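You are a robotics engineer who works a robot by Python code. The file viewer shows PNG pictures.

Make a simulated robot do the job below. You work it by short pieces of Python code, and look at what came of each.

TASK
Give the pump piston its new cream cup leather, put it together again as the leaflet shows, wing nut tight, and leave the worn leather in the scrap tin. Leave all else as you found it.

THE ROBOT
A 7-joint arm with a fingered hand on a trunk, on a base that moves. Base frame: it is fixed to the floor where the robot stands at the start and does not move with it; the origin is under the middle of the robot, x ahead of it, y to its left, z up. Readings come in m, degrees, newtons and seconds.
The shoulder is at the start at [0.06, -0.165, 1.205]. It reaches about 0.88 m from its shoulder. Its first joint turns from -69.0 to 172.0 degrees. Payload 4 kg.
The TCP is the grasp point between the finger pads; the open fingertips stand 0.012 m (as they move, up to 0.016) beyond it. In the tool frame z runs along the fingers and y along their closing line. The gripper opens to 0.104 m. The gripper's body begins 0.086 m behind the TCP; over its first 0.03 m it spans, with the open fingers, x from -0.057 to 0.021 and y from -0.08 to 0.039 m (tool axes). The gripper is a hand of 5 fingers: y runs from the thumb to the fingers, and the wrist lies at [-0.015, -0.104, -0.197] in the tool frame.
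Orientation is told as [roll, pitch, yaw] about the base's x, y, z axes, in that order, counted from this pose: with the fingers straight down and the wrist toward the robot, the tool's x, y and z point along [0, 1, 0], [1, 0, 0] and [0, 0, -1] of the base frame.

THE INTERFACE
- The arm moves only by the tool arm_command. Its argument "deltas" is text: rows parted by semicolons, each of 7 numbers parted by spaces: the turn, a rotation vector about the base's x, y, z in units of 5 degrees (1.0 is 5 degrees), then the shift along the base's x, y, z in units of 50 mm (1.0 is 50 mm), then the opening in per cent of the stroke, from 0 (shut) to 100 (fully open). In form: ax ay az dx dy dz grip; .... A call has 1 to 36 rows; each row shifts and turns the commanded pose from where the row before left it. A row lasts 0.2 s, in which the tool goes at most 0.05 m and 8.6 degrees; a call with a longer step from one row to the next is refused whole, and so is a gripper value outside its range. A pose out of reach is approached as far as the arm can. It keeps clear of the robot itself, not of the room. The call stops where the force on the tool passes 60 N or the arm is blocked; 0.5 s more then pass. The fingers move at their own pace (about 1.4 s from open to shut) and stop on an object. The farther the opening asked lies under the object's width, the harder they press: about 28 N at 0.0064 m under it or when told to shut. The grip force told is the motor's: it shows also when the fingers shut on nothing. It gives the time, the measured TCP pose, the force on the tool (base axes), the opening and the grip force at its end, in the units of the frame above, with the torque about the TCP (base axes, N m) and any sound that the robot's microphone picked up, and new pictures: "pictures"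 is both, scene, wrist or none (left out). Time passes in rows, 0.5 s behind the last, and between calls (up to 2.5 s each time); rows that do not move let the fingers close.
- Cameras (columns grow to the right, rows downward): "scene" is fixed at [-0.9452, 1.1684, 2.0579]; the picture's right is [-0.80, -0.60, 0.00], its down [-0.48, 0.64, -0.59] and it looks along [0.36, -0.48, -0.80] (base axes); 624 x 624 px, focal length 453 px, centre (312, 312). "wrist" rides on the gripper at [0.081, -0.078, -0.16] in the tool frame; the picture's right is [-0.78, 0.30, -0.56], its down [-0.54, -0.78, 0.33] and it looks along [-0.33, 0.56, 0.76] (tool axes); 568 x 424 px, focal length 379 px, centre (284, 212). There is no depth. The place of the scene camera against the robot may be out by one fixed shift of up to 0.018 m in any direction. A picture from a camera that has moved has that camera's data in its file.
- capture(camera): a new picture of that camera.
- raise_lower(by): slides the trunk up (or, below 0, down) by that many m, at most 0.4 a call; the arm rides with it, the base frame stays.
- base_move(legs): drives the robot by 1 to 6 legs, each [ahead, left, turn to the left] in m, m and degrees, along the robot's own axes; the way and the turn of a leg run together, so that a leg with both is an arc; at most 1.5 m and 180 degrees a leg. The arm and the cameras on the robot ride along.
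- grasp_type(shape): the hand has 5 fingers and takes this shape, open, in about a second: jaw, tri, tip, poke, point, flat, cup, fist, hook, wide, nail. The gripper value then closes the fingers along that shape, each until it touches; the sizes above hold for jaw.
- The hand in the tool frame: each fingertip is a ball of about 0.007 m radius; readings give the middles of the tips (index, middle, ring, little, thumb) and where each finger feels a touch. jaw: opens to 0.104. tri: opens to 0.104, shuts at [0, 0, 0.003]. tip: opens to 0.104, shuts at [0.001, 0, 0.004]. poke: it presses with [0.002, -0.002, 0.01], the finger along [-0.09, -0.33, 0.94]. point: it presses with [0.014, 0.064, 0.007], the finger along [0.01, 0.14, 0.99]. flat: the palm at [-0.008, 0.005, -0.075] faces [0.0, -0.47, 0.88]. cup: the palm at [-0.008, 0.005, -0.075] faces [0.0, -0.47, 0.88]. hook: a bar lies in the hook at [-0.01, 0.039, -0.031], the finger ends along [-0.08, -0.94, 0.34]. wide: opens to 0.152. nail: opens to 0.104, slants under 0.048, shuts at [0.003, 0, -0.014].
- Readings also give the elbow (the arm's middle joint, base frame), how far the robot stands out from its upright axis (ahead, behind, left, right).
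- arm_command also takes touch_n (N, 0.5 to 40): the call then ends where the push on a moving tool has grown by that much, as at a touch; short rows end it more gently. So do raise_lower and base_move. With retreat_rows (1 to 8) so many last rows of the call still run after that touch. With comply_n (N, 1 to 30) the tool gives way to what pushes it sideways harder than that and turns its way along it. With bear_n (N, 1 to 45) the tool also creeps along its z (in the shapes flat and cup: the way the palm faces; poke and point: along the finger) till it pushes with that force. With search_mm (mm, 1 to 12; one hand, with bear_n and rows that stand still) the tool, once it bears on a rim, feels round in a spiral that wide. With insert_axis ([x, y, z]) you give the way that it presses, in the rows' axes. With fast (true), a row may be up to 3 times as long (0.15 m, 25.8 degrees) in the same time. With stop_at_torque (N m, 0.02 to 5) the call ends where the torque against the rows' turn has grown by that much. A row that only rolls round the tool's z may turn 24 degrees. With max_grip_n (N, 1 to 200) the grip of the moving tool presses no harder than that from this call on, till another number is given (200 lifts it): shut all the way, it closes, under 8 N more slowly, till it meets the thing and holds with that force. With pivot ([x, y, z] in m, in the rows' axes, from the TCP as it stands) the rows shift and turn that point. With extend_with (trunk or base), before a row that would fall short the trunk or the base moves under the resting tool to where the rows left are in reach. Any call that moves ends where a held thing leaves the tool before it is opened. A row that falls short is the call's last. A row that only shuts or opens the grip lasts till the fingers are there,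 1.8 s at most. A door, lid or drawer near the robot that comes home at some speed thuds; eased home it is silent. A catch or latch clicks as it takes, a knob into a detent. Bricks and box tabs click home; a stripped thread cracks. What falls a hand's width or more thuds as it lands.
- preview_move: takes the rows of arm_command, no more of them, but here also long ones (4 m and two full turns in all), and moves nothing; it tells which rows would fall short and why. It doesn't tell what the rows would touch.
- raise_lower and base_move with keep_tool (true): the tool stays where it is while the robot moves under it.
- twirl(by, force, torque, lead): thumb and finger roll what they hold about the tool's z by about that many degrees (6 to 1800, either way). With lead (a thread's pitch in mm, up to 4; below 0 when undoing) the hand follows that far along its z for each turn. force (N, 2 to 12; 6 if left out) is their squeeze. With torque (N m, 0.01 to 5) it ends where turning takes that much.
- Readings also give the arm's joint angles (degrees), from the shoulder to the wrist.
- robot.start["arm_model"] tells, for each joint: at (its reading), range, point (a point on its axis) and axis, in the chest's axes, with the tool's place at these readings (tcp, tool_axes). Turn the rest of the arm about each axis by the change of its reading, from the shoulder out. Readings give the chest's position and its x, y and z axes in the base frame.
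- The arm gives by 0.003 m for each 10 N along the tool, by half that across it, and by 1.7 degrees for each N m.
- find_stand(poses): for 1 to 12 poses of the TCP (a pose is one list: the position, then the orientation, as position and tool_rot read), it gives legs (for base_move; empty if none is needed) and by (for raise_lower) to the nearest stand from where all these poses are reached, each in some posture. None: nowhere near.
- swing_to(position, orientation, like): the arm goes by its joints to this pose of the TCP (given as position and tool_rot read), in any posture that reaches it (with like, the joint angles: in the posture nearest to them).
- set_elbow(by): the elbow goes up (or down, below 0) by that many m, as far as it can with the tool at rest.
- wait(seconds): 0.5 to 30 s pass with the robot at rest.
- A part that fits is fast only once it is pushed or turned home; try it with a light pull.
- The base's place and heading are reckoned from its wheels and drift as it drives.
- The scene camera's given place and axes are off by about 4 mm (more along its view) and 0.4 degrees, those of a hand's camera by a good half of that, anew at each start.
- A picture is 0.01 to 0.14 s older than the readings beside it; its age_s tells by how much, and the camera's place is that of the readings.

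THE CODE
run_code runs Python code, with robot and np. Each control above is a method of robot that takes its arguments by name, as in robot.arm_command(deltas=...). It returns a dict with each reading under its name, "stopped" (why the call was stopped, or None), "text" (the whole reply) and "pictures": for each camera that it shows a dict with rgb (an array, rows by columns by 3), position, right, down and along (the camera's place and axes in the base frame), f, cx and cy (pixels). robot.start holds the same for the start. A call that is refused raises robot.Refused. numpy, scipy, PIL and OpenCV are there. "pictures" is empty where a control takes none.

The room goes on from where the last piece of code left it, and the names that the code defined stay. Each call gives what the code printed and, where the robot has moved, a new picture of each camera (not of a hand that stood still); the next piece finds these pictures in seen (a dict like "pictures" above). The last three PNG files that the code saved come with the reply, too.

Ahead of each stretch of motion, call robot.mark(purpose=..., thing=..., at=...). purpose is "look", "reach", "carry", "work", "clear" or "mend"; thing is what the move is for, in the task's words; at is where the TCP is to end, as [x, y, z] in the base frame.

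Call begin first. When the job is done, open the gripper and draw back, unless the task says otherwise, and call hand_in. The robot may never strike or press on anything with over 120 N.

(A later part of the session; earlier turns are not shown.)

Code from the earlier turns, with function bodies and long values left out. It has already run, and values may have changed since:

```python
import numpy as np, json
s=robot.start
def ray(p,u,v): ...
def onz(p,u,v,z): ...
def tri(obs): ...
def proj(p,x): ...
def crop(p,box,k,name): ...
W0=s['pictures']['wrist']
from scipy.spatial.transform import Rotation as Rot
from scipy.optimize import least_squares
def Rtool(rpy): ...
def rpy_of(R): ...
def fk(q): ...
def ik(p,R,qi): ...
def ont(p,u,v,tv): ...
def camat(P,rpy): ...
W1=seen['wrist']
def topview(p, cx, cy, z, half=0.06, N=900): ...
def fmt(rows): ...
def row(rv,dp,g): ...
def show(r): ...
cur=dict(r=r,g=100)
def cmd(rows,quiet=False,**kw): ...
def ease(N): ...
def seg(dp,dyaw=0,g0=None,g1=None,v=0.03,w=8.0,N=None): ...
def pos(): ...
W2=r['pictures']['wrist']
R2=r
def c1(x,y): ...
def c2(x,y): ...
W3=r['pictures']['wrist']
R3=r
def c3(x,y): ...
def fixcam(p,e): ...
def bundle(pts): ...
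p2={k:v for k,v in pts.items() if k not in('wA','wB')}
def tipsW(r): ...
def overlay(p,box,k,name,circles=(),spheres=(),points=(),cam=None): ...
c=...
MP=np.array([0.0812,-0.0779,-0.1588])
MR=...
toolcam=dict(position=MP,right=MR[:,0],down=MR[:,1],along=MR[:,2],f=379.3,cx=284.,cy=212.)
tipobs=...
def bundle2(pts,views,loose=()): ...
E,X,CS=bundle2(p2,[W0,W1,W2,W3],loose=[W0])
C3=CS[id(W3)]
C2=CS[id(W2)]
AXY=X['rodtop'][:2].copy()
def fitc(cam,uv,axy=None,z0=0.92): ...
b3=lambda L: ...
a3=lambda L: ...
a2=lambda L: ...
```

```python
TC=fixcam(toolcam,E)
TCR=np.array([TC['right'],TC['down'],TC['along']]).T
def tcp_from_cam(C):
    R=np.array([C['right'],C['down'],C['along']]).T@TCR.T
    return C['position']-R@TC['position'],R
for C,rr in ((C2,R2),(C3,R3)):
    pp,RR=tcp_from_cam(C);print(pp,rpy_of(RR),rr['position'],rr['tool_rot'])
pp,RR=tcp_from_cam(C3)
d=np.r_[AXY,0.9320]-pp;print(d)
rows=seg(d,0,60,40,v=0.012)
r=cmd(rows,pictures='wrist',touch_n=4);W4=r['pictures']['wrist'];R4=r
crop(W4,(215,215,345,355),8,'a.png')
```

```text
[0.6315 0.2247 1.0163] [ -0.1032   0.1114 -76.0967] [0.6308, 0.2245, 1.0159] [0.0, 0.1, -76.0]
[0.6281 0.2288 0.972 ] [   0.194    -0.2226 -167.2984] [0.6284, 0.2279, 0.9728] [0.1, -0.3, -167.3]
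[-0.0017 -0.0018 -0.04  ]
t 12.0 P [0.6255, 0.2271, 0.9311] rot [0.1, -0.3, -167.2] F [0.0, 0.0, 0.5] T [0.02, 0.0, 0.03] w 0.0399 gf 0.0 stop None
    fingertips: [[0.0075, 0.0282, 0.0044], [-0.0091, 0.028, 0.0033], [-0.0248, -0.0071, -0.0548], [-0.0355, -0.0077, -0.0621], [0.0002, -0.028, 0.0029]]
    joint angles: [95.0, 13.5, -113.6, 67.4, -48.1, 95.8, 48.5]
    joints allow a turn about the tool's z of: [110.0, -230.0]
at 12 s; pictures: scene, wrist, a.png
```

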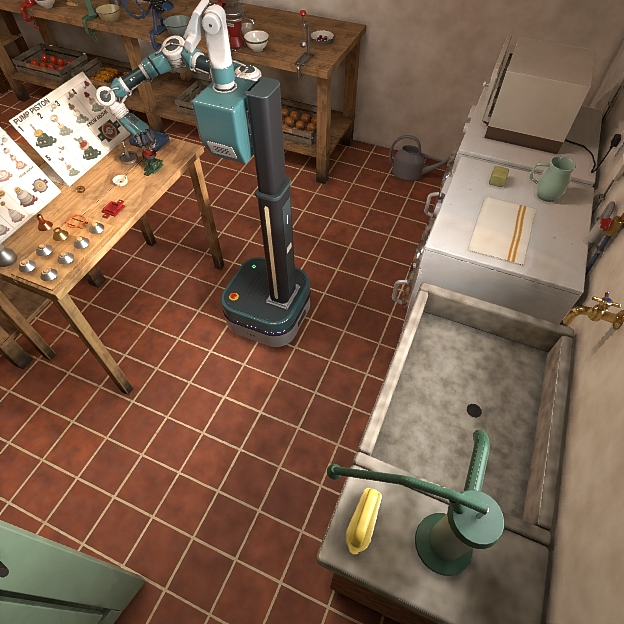

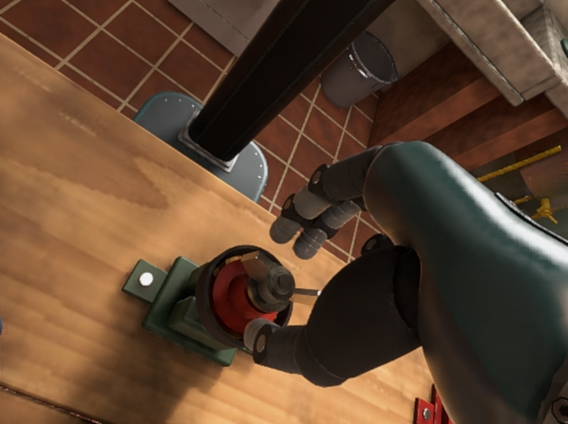

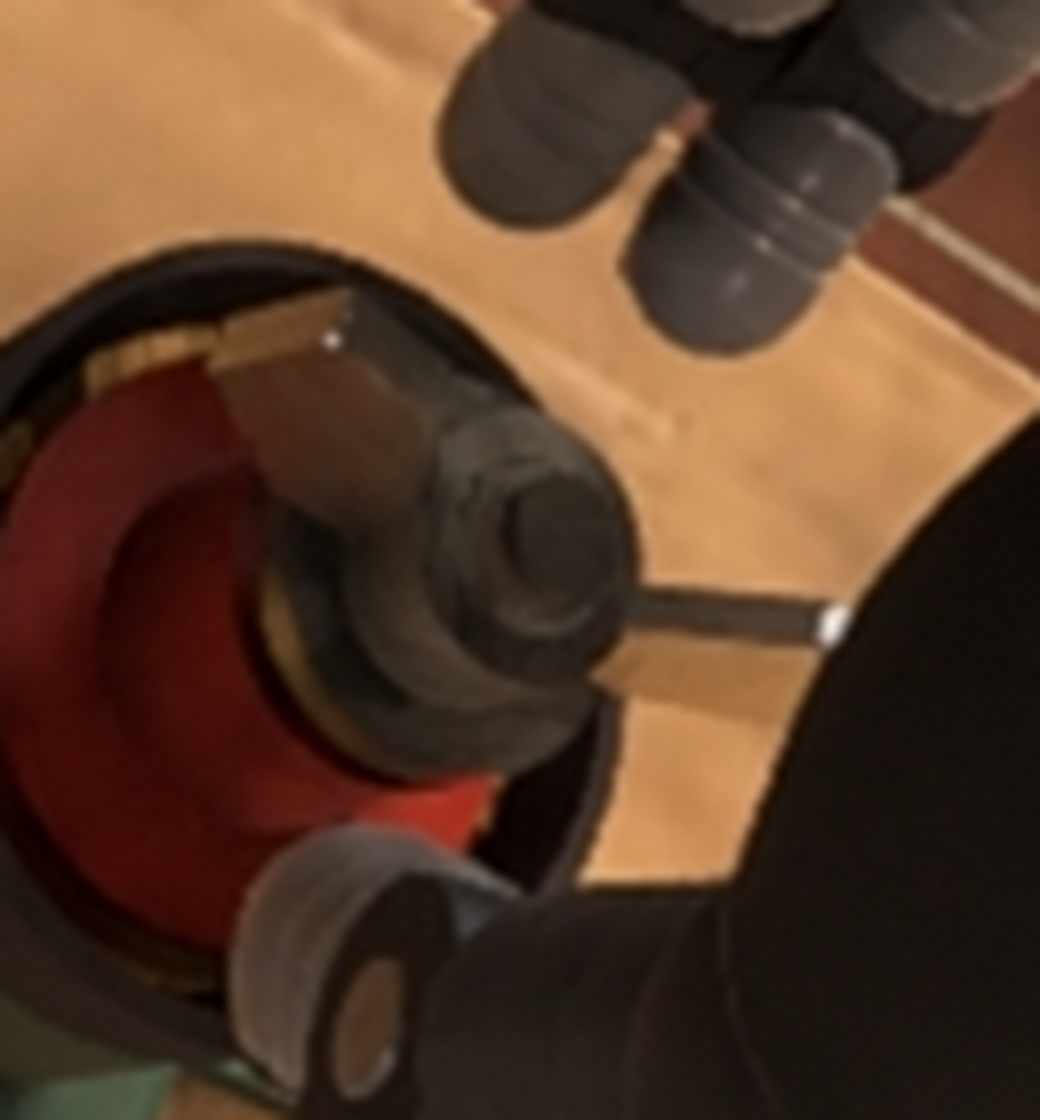

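```python
b4=lambda L:[(215+x/8,215+y/8) for x,y in L]
u,v=b4([(560,533)])[0]
for z in (-0.006,-0.005,-0.004,-0.003,-0.002,0): print(z,onz(TC,u,v,z))
p2['rodtop']=p2['rodtop'][:3]+[(W4,u,v)]
p2['screw2']=p2['screw2'][:3]+[(W4,146.6,279.6)]
E2,X2,CS2=bundle2(p2,[W0,W1,W2,W3,W4],loose=[W0])
C4=CS2[id(W4)];ax=X2['rodtop'][:2]
print('hub top',fitc(C4,b4([(425,540),(445,440),(500,402),(580,440),(638,550),(590,675),(510,682),(455,630)]),ax))
print('hub foot',fitc(C4,b4([(345,560),(360,640),(420,700),(480,712)]),ax))
print('flange top',fitc(C4,b4([(275,530),(295,640),(360,740),(440,778),(520,770),(585,720)]),ax))
print('flange bot',fitc(C4,b4([(258,590),(280,670),(340,750),(400,778)]),ax))
print('collar top',fitc(C4,b4([(235,530),(240,620),(280,720),(350,785),(420,795)]),ax))
print('collar foot',fitc(C4,b4([(100,640),(120,540),(200,475),(130,750),(210,820),(280,830)]),ax))
```

```text
-0.006 [ 0.0019 -0.0023 -0.006 ]
-0.005 [ 0.0013 -0.0018 -0.005 ]
-0.004 [ 0.0008 -0.0013 -0.004 ]
-0.003 [ 0.0003 -0.0008 -0.003 ]
-0.002 [-0.0002 -0.0003 -0.002 ]
0 [-0.0013  0.0007  0.    ]
cam [ 0.0661 -0.0934  0.064  -1.2584 -0.0221 -3.6267] [0.1678 0.1991 0.1851 0.888  0.7299 1.6595] cost 33.26660534552686 37
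[[ 0.0791  0.022   0.0161 -0.2323 -1.9126  1.1107]
 [-0.0132 -0.0355  0.0442 -0.3583  0.4729 -0.5874]
 [-0.0006  0.086  -0.0406  0.9495 -0.014   0.4078]
 [-0.0397 -0.023   0.011  -0.1474  0.9776 -0.1386]
 [-0.0221 -0.025  -0.0019 -0.1965  0.3702 -0.3477]]
rodtop [0.6261 0.2269 0.9346] [0.0006 0.0006 0.0015]
screw1 [0.6149 0.2728 0.8313] [0.0008 0.0009 0.0031]
screw2 [0.6369 0.1817 0.8321] [0.0007 0.0007 0.0029]
e1a [0.6015 0.2792 0.8262] [0.0009 0.0009 0.0031]
e1b [0.6244 0.2845 0.8265] [0.0007 0.001  0.0028]
e2a [0.6277 0.1694 0.8276] [0.0007 0.0007 0.0029]
e2b [0.6503 0.1748 0.8284] [0.0007 0.0007 0.0029]
pegtop [0.7513 0.2561 0.9179] [0.0013 0.0009 0.0027]
pegbase [0.7507 0.2568 0.8398] [0.0013 0.0009 0.0035]
hub top (array([0.9313, 0.0087]), np.float64(0.0006))
hub foot (array([0.9231, 0.0095]), np.float64(0.0003))
flange top (array([0.922 , 0.0137]), np.float64(0.0002))
flange bot (array([0.9192, 0.0137]), np.float64(0.0002))
collar top (array([0.9168, 0.0141]), np.float64(0.0004))
collar foot (array([0.8948, 0.0132]), np.float64(0.0004))
at 12 s; pictures: none, as the robot has not moved
```

```python
AXY=ax.copy()
r=cmd([row([0,0,0],[0,0,0],0)]*3,pictures='wrist');W5=r['pictures']['wrist']
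crop(W5,(215,215,345,355),8,'a.png')
```

```text
t 14.3 P [0.628, 0.2269, 0.9329] rot [-0.1, -0.2, -167.1] F [4.9, 3.2, 1.1] T [0.19, 0.04, -0.02] w 0.0063 gf 27.8 stop None
    mean force: [0.93, -0.75, 0.58]
    fingertips: [[0.011, 0.0089, 0.003], [-0.0095, 0.0116, 0.0028], [-0.0257, -0.0064, -0.0636], [-0.0366, -0.007, -0.0694], [0.0045, -0.0102, 0.0021]]
    touch: [[0.0075, 0.008, 0.0035], [-0.0057, 0.008, 0.0097], -, -, [0.0026, -0.0057, 0.0025]]
    joint angles: [95.1, 13.4, -113.5, 67.3, -48.0, 95.7, 48.5]
    joints allow a turn about the tool's z of: [110.0, -230.0]
at 14 s; pictures: scene, wrist, a.png
```

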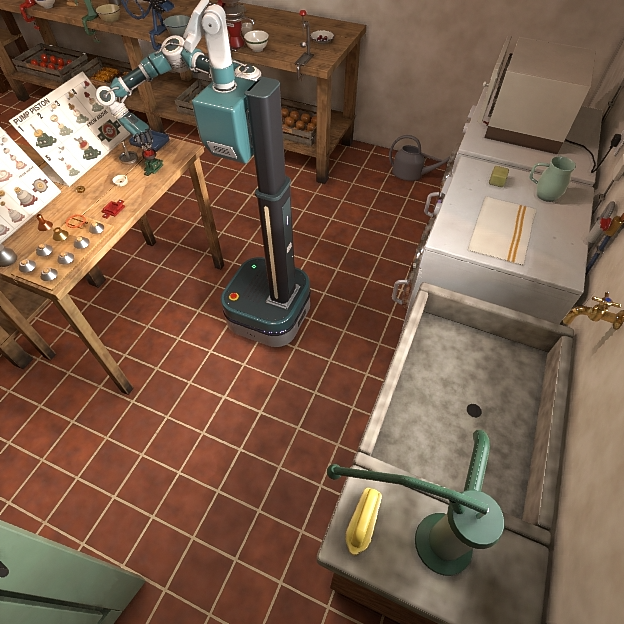

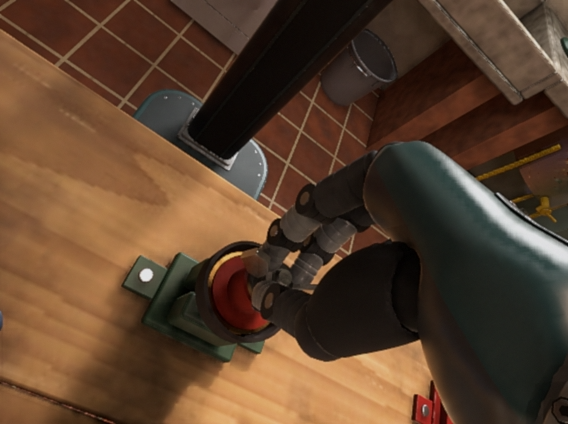

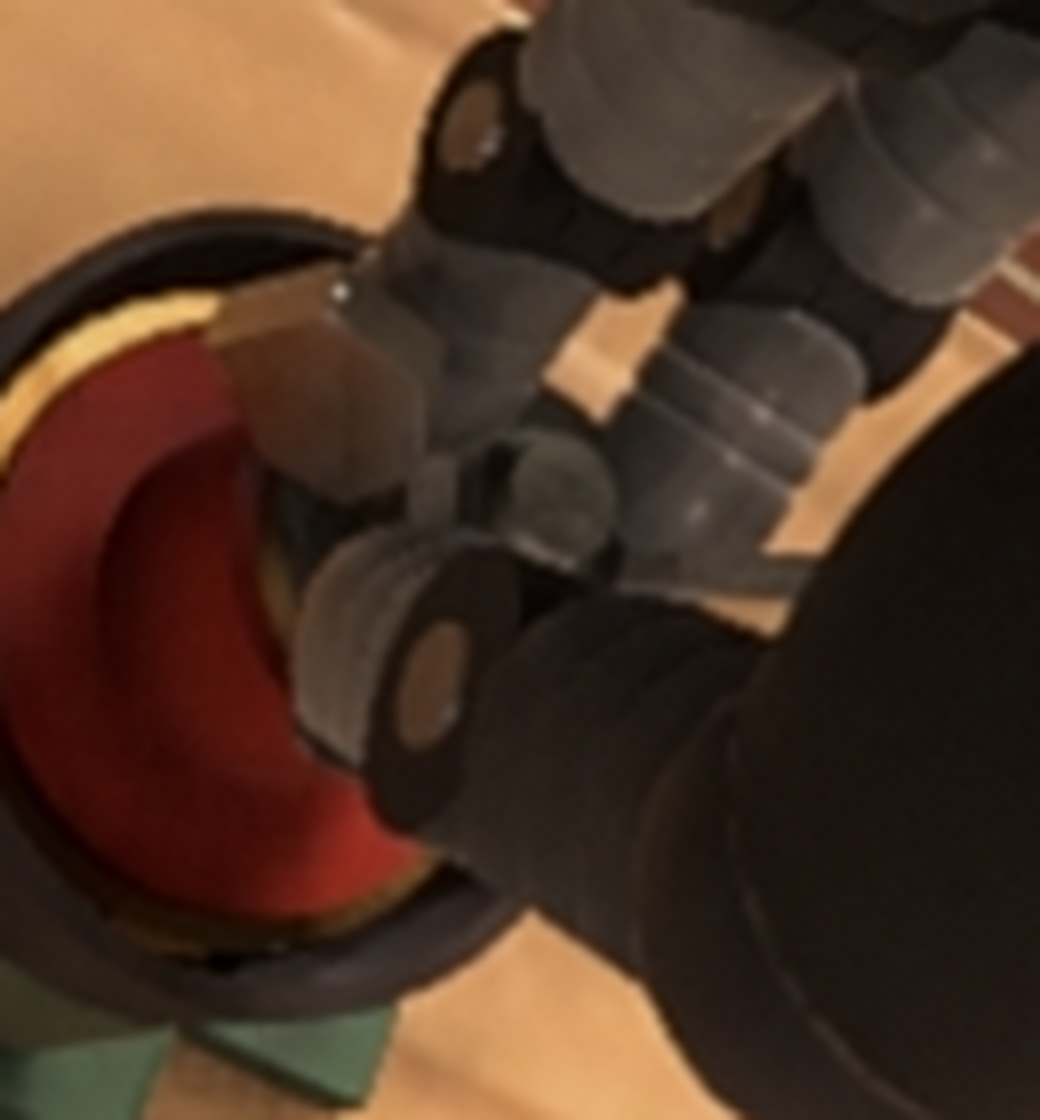

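```python
robot.mark(purpose="work",thing="wing nut",at=[0.626,0.227,0.933])
r=cmd([row([0,0,3],[0,0,0],0)]*5,pictures='wrist',stop_at_torque=0.6);W6=r['pictures']['wrist']
crop(W6,(215,215,345,355),8,'a.png')
```

```text
t 15.6 P [0.6289, 0.229, 0.9328] rot [-0.2, 0.0, -152.7] F [1.9, 4.9, -0.3] T [0.09, 0.03, -0.05] w 0.0064 gf 27.9 stop None
    fingertips: [[0.0103, 0.0104, 0.0049], [-0.011, 0.0098, 0.0034], [-0.0249, -0.0041, -0.0658], [-0.0369, -0.0062, -0.0694], [0.0058, -0.0075, 0.0027]]
    touch: [[0.0066, 0.0088, 0.0037], [-0.0068, 0.0081, 0.0075], -, -, [0.0036, -0.0039, 0.003]]
    joint angles: [95.3, 10.4, -113.9, 66.6, -52.7, 100.3, 37.7]
    joints allow a turn about the tool's z of: [130.0, -210.0]
at 16 s; pictures: scene, wrist, a.png
```

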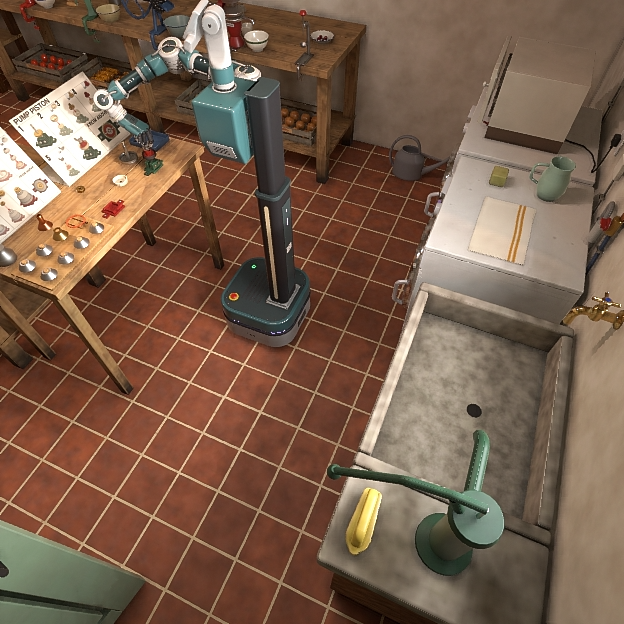

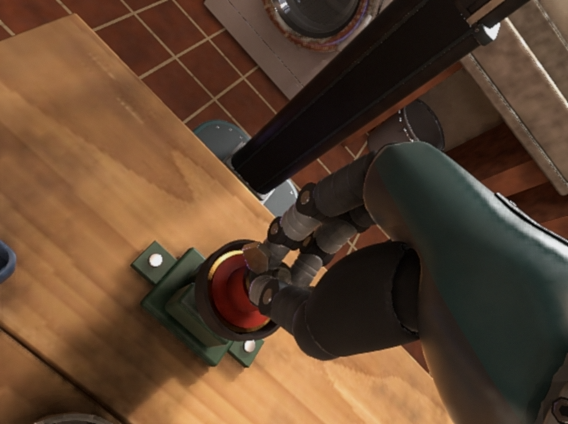

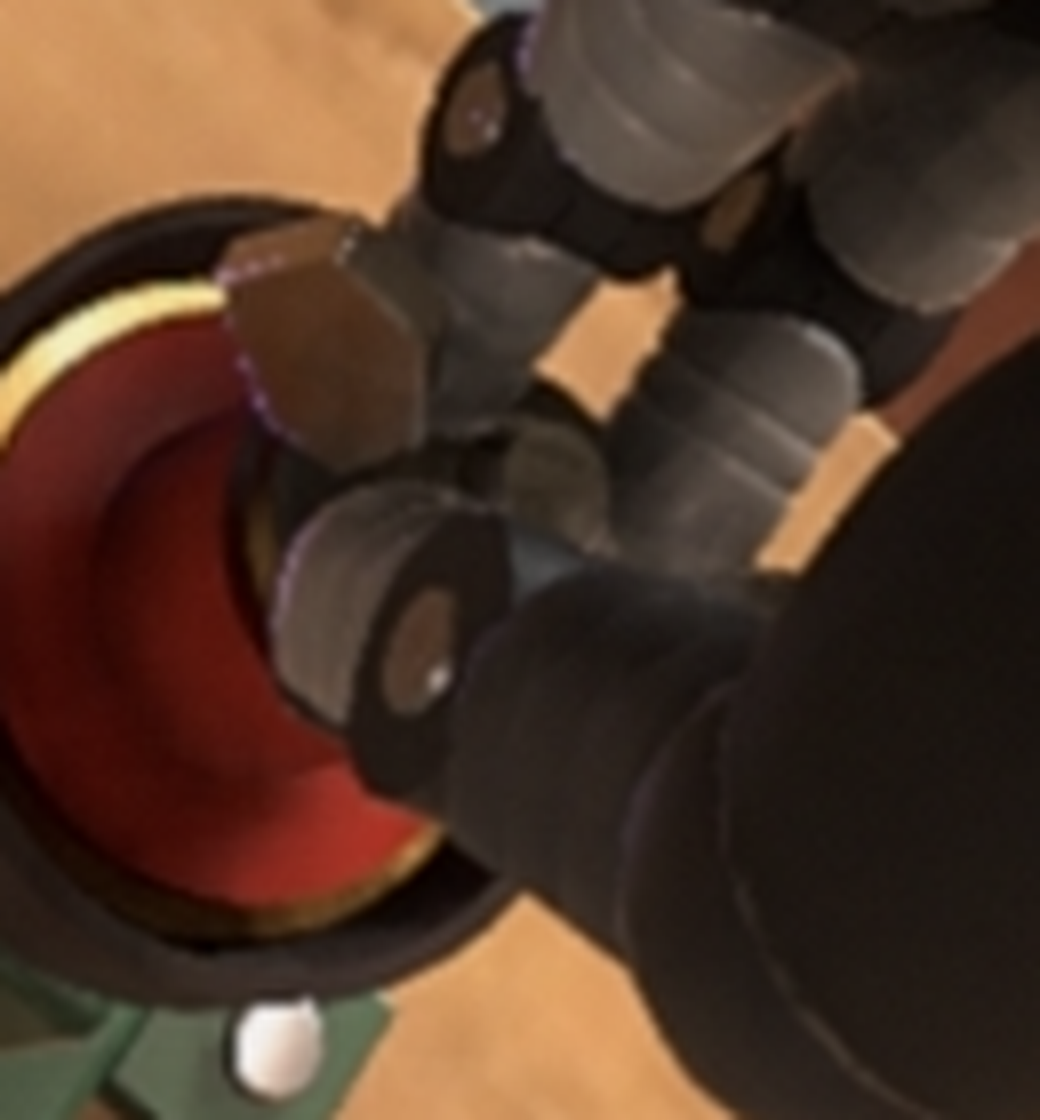

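```python
def tool_y(): return Rtool(cur['r']['tool_rot'])[:,1]
rows=seg([0,0,0.0003],76,0,0,w=14)
r=cmd(rows,pictures='wrist',stop_at_torque=0.6,max_grip_n=15,pivot=list(tool_y()*0.002));W7=r['pictures']['wrist']
crop(W7,(215,215,345,355),8,'a.png')
```

```text
t 17.5 P [0.6244, 0.2286, 0.9318] rot [0.2, 0.2, -76.6] F [-1.2, 5.1, 4.5] T [-0.02, 0.01, -0.04] w 0.0074 gf 15.1 stop None
    fingertips: [[0.0093, 0.0107, 0.0037], [-0.01, 0.0091, 0.0033], [-0.0249, -0.0041, -0.0658], [-0.0369, -0.0062, -0.0694], [0.0068, -0.009, 0.0019]]
    touch: [[0.008, 0.0098, 0.0065], [-0.006, 0.0071, 0.0074], -, -, [0.0056, -0.0053, 0.0037]]
    joint angles: [103.5, 6.0, -119.8, 89.2, -83.0, 98.5, -12.2]
    joints allow a turn about the tool's z of: [200.0, -140.0]
at 17 s; pictures: scene, wrist, a.png
```

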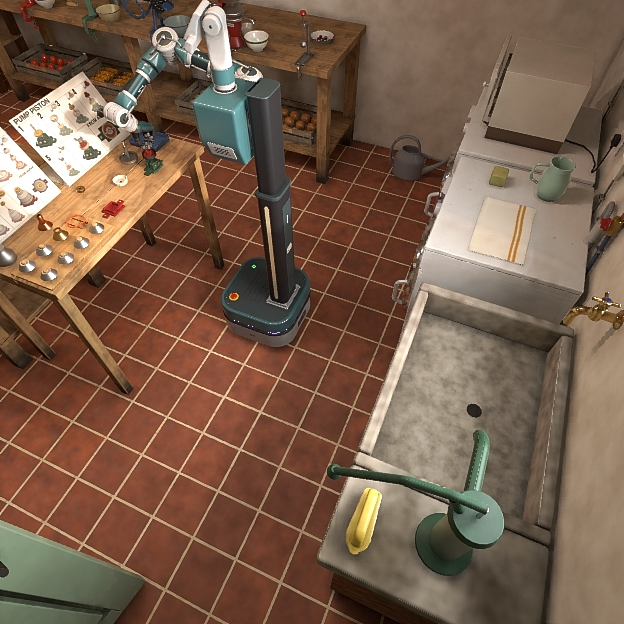

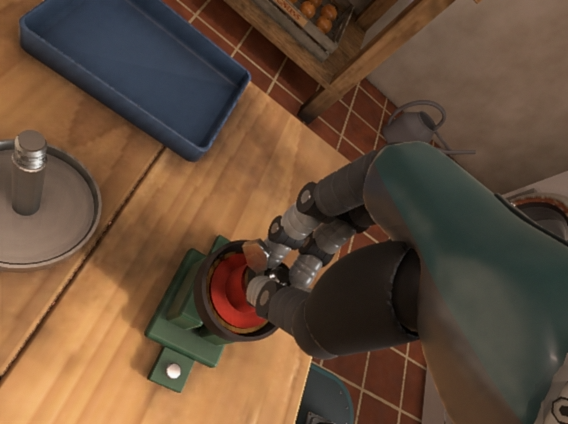

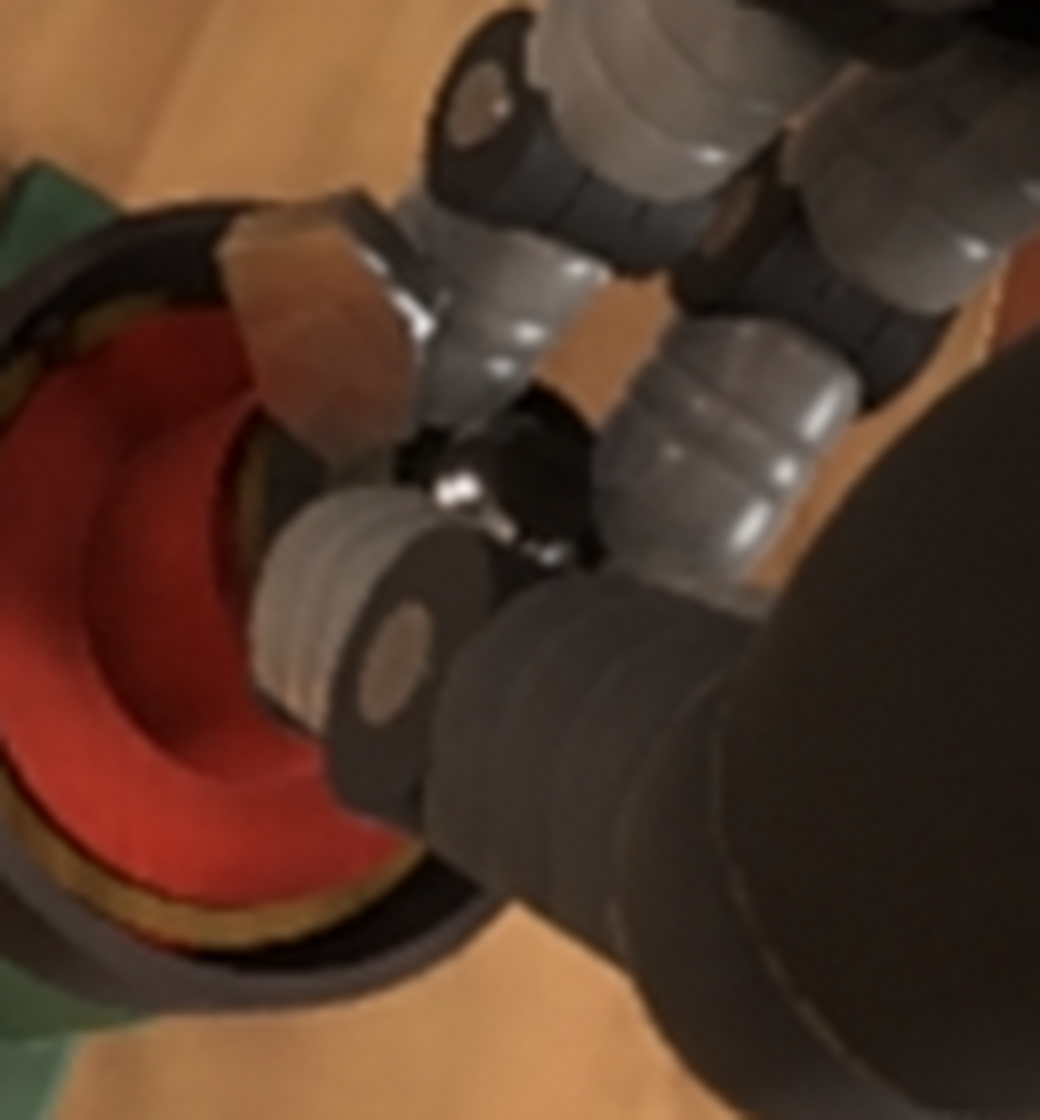

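```python
rows=seg([0,0,0.002],126,0,0,w=14)
r=cmd(rows,pictures='wrist',stop_at_torque=0.6,pivot=list(tool_y()*0.002));W8=r['pictures']['wrist']
crop(W8,(215,215,345,355),8,'a.png')
```

```text
t 20.0 P [0.6242, 0.2226, 0.9355] rot [-0.1, -0.2, 49.8] F [-0.5, -1.0, 6.0] T [-0.02, 0.08, -0.03] w 0.0079 gf 15.3 stop None
    fingertips: [[0.0103, 0.0128, 0.0038], [-0.0102, 0.0106, 0.0042], [-0.0249, -0.0041, -0.0658], [-0.0369, -0.0062, -0.0694], [0.0037, -0.0046, 0.0003]]
    touch: [[0.0074, 0.0096, 0.0061], [-0.0063, 0.009, 0.0094], -, -, [0.0035, -0.0038, 0.0083]]
    joint angles: [108.0, 37.7, -125.4, 118.0, -126.4, 38.6, -115.1]
    joints allow a turn about the tool's z of: [320.0, -20.0]
at 20 s; pictures: scene, wrist, a.png
```

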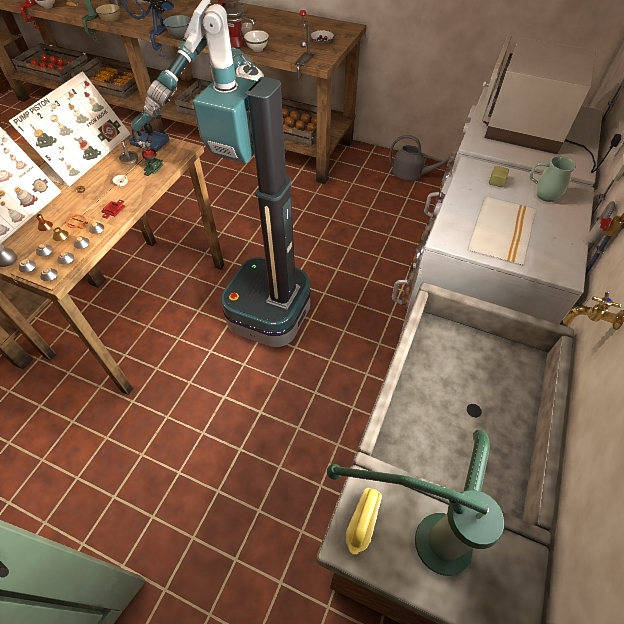

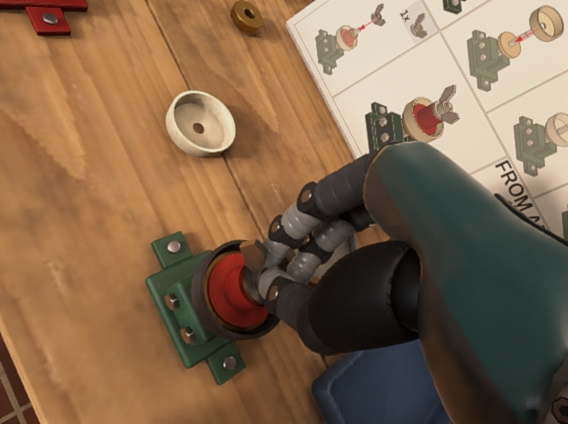

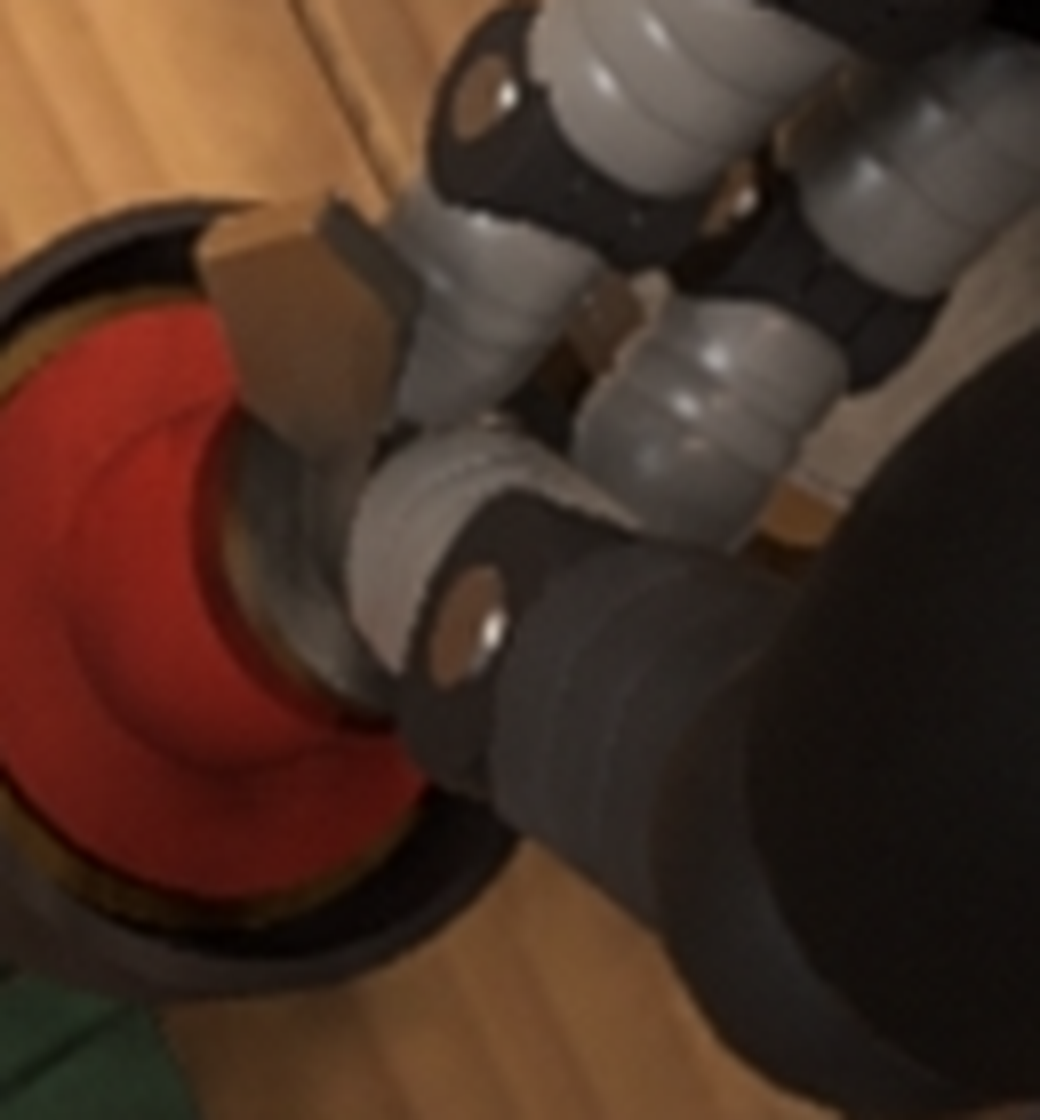

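```python
r=cmd([row([0,0,0],[0,0,0],50)],pictures='wrist');W9=r['pictures']['wrist'];R9=r
crop(W9,(215,215,345,355),8,'a.png')
crop(W9,(400,0,568,190),6,'b.png')
```

```text
t 21.9 P [0.6251, 0.2231, 0.9372] rot [0.0, -0.2, 49.8] F [-0.7, -0.9, 0.9] T [0.0, -0.01, 0.01] w 0.0521 gf 0.0 stop None
    mean force: [0.03, 0.46, 0.57]
    fingertips: [[0.0089, 0.0333, 0.0039], [-0.0088, 0.0335, 0.0037], [-0.0245, -0.0069, -0.0553], [-0.0362, -0.008, -0.0617], [0.0003, -0.034, 0.0031]]
    joint angles: [108.2, 37.8, -125.4, 118.0, -126.1, 38.5, -115.3]
    joints allow a turn about the tool's z of: [320.0, -20.0]
at 22 s; pictures: scene, wrist, a.png, b.png
```

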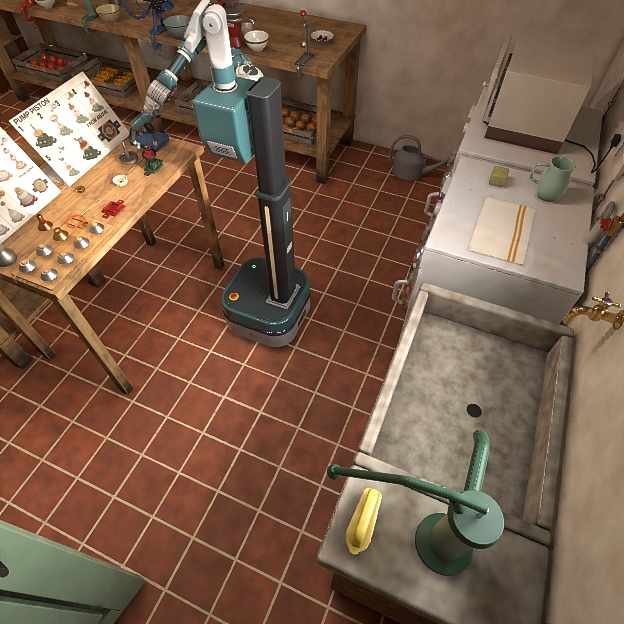

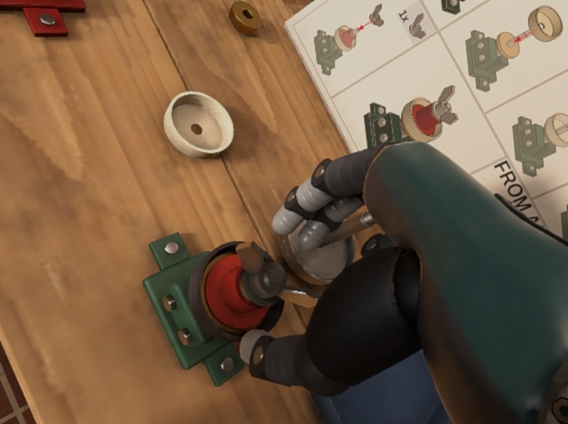

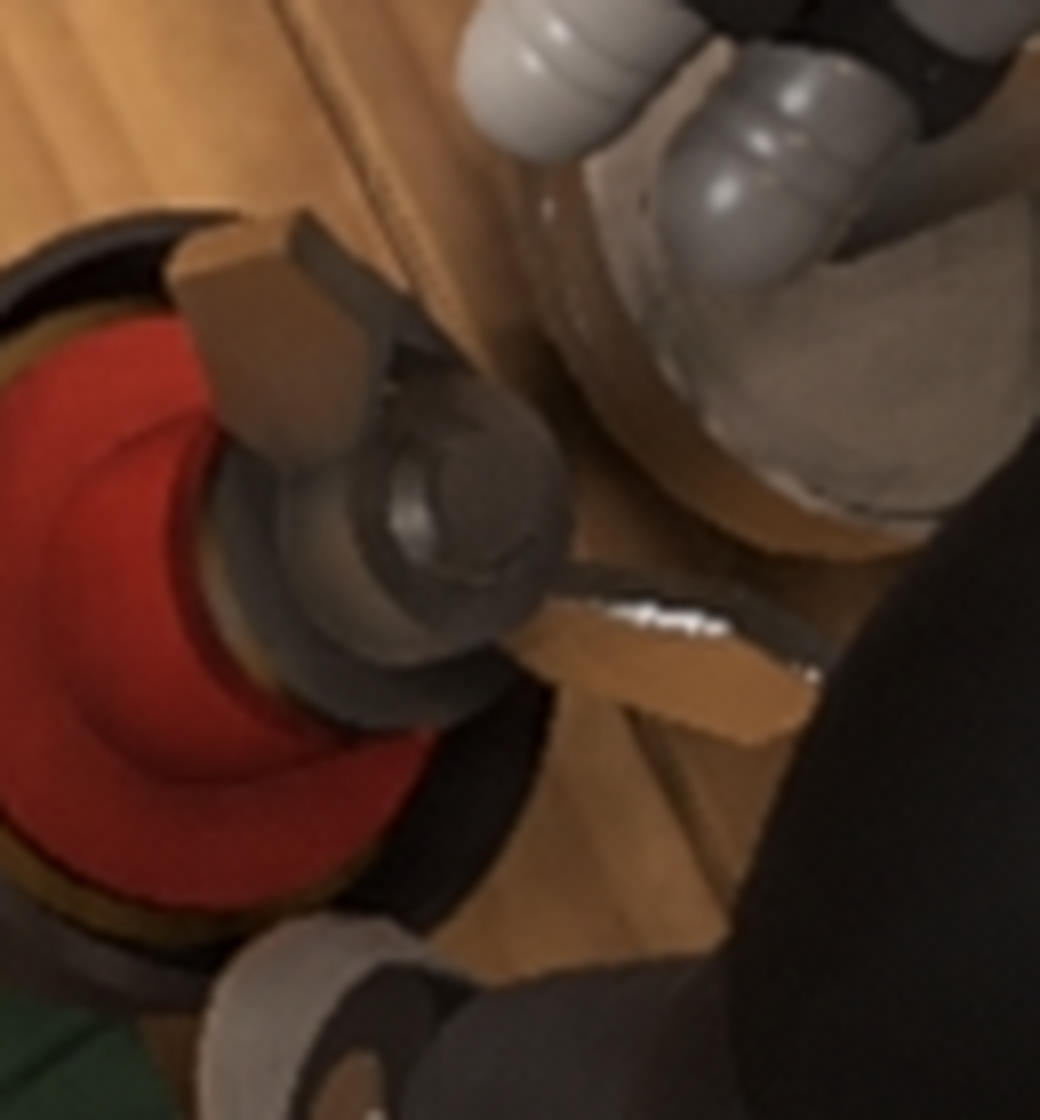

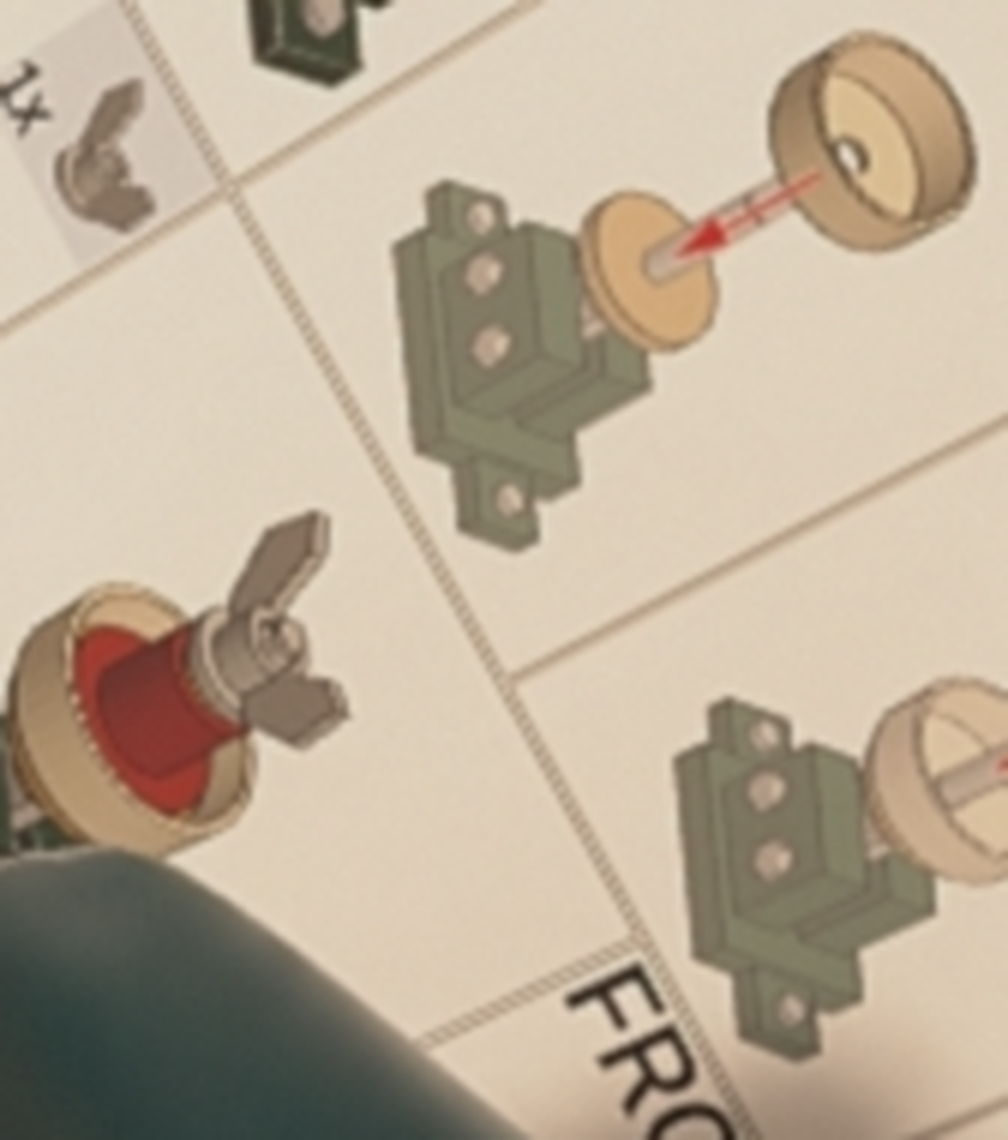

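```python
E=E2;TC=fixcam(toolcam,E);TCR=np.array([TC['right'],TC['down'],TC['along']]).T
LM={k:X2[k].copy() for k in ('rodtop','screw1','screw2','pegtop','e1a','e1b','e2a','e2b')}
def locate(W,obs,r=None,verbose=True):
    base=fixcam(W,E)
    if r is not None: # average the two noisy readings of the place
        R=Rtool(r['tool_rot']);base=dict(base);base['position']=(base['position']+np.array(r['position'])+R@TC['position'])/2
    def f(x):
        c=fixcam(base,x);out=list(x[:3]/0.1)+list(x[3:]/0.8)
        for k,(u,v) in obs.items(): out+=list((proj(c,LM[k])-[u,v])/0.5)
        return out
    rr=least_squares(f,np.zeros(6));c=fixcam(base,rr.x);pp,RR=tcp_from_cam(c)
    if verbose: print('corr',rr.x.round(2),'res',(rr.fun[6:]*0.5).round(1),'TCP',pp,rpy_of(RR).round(1))
    return c,pp
crop(W9,(140,220,260,400),6,'a.png')
C9,P9=locate(W9,dict(rodtop=b4([(487,487)])[0],screw1=(171.5,248),screw2=(227,365)),R9)
print('hub top',fitc(C9,b4([(355,500),(385,400),(450,360),(540,420),(575,520),(530,605),(450,628),(385,590)])))
print('hub foot',fitc(C9,b4([(278,520),(300,600),(350,650),(410,665)])))
print('flange top',fitc(C9,b4([(215,500),(230,590),(300,690),(380,728),(460,720),(530,660)])))
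print('flange bot',fitc(C9,b4([(198,530),(215,620),(280,700),(340,728)])))
print('collar top',fitc(C9,b4([(165,520),(180,610),(240,700),(320,748),(200,430)])))
print('collar foot',fitc(C9,b4([(40,600),(70,490),(160,425),(80,710),(160,775),(240,780)])))
print('wing peaks',onz(C9,*b4([(295,232)])[0],0.9455),onz(C9,*b4([(735,600)])[0],0.9455))
overlay(W9,(190,215,330,355),7,'b.png',circles=[(np.r_[AXY,0.9346],0.004),(np.r_[AXY,0.9313],0.0087),(np.r_[AXY,0.922],0.0137),(np.r_[AXY,0.8997],0.0288),(np.r_[AXY,0.9168],0.014,(255,255,0))],cam=C9)
```

```text
corr [ 0.13  0.06 -0.04  0.73 -0.5   0.57] res [-0.1  0.5 -0.6 -0.1  0.9 -0.8] TCP [0.6268 0.2234 0.9383] [-0.  -0.3 49.8]
hub top (array([0.932 , 0.0087]), np.float64(0.0007))
hub foot (array([0.9233, 0.0094]), np.float64(0.0001))
flange top (array([0.9228, 0.0136]), np.float64(0.0001))
flange bot (array([0.9191, 0.0132]), np.float64(0.0002))
collar top (array([0.9157, 0.0137]), np.float64(0.0004))
collar foot (array([0.8956, 0.0135]), np.float64(0.0001))
wing peaks [0.61   0.244  0.9455] [0.6347 0.2158 0.9455]
at 22 s; pictures: a.png, b.png
```

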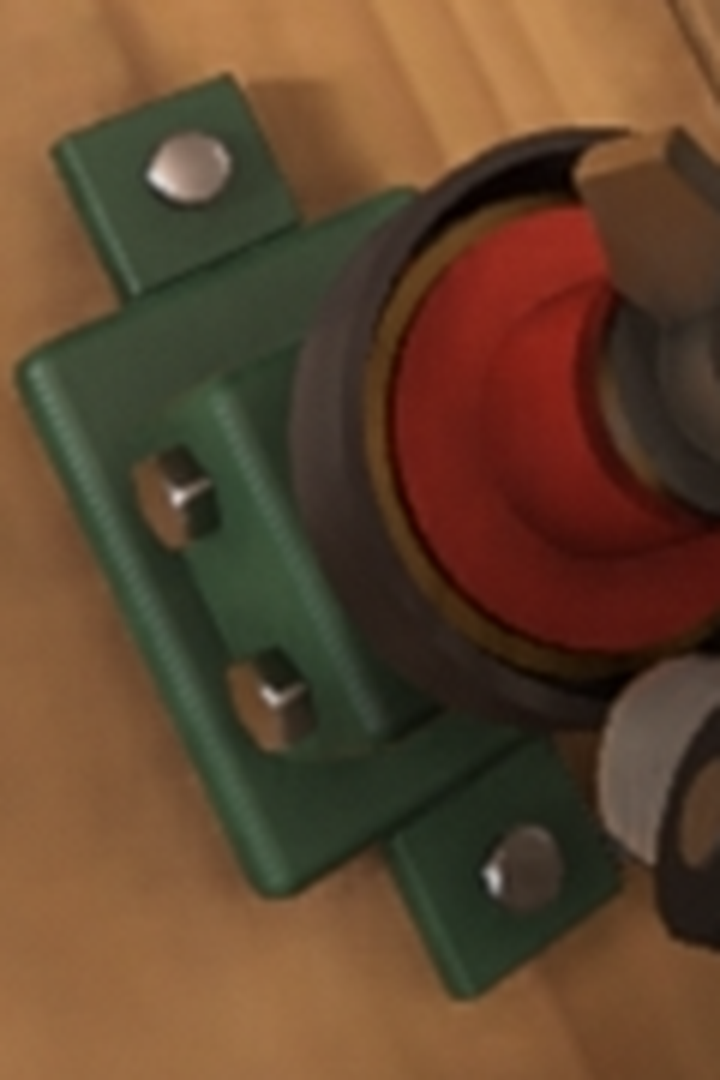

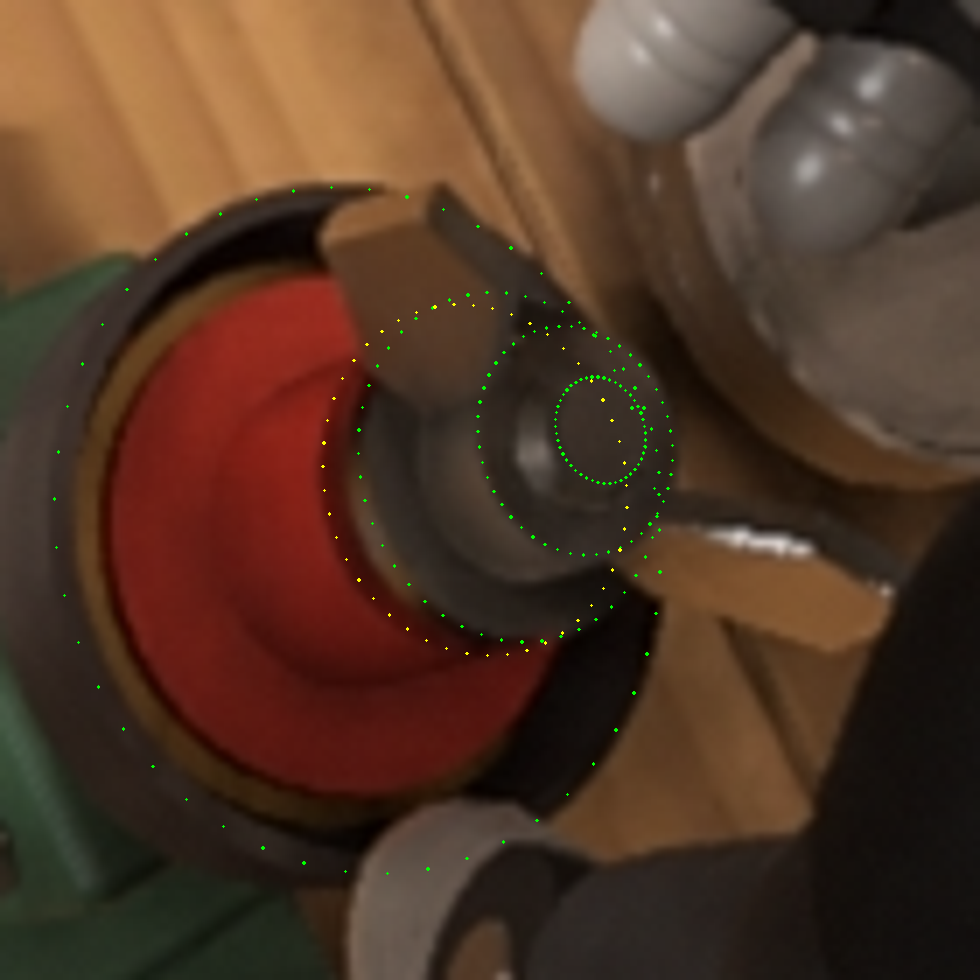

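```python
def circ_rows(Pnow,off,az0,az1,z1,rad=0.0205,step=17,g=50,spiral=3):
    """move the hand so that the fingertip (TCP+off) runs round the rod from az0 to az1"""
    N=int(np.ceil(abs(az1-az0)/step));tip=Pnow+off;r0=np.linalg.norm(tip[:2]-AXY);z0=tip[2]
    rows=[];last=tip.copy()
    for i in range(1,N+1):
        a=np.radians(az0+(az1-az0)*i/N);k=min(1,i/spiral)
        rr=r0+(rad-r0)*k
        q=np.r_[AXY+rr*np.array([np.cos(a),np.sin(a)]),z0+(z1-z0)*k]
        rows.append(row([0,0,0],q-last,g));last=q
    return rows
off=Rtool(R9['tool_rot'])@np.array([0.0003,-0.034,0.003])
Pn=(P9+pos())/2
tip=Pn+off;az0=np.degrees(np.arctan2(tip[1]-AXY[1],tip[0]-AXY[0]))%360
print(tip,az0,np.linalg.norm(tip[:2]-AXY))
rows=circ_rows(Pn,off,az0,833,0.938)
print(len(rows),robot.preview_move(deltas=fmt(rows))['text'][:200])
robot.mark(purpose="work",thing="wing nut",at=[0.640,0.272,0.941])
r=cmd(rows,pictures='wrist',touch_n=12);W10=r['pictures']['wrist'];R10=r
```

```text
[0.6038 0.1975 0.9346] 232.8117466266629 0.036991028459256024
36 every row is in reach
fingertips at the last pose, as now bent (base frame): [[0.652, 0.302, 0.933], [0.666, 0.291, 0.933], [0.652, 0.25, 0.993], [0.66, 0.242, 0.999], [0.616, 0.245, 0.934]]
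t 31.6 P [0.6381, 0.2715, 0.9366] rot [-0.1, -0.1, 49.8] F [2.2, 1.0, 1.3] T [-0.05, 0.07, 0.03] w 0.0506 gf 0.1 stop None
    fingertips: [[0.0089, 0.0333, 0.0039], [-0.0088, 0.0335, 0.0037], [-0.0252, -0.0071, -0.0548], [-0.0362, -0.008, -0.0617], [0.0014, -0.0331, 0.0025]]
    touch: [-, -, -, -, [0.0009, -0.0451, -0.0081]]
    joint angles: [107.0, 29.3, -123.8, 111.0, -123.1, 38.1, -114.0]
    joints allow a turn about the tool's z of: [320.0, -10.0]
at 32 s; pictures: scene, wrist
```

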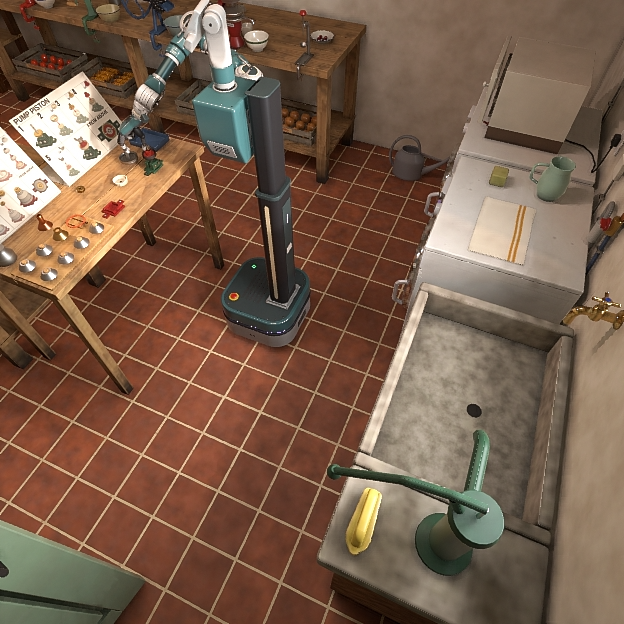

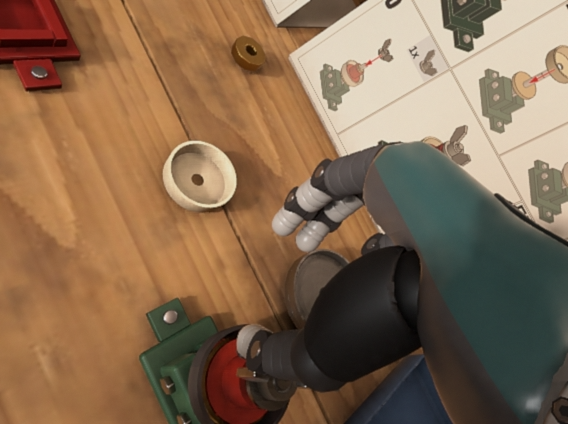

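```python
C10,P10=locate(W10,dict(screw1=(170.3,317)),R10)
crop(W10,(190,310,320,424),8,'a.png')
overlay(W10,(190,310,320,424),8,'b.png',circles=[(np.r_[AXY,0.9346],0.004),(np.r_[AXY,0.9313],0.0087),(np.r_[AXY,0.922],0.0137),(np.r_[AXY,0.8997],0.0288),(np.r_[AXY,0.9168],0.014,(255,255,0))],cam=C10)
```

```text
corr [-0.01  0.05 -0.02  0.62  0.15  0.14] res [0.2 0. ] TCP [0.6383 0.2718 0.9373] [ 0.  -0.2 50. ]
at 32 s; pictures: a.png, b.png
```

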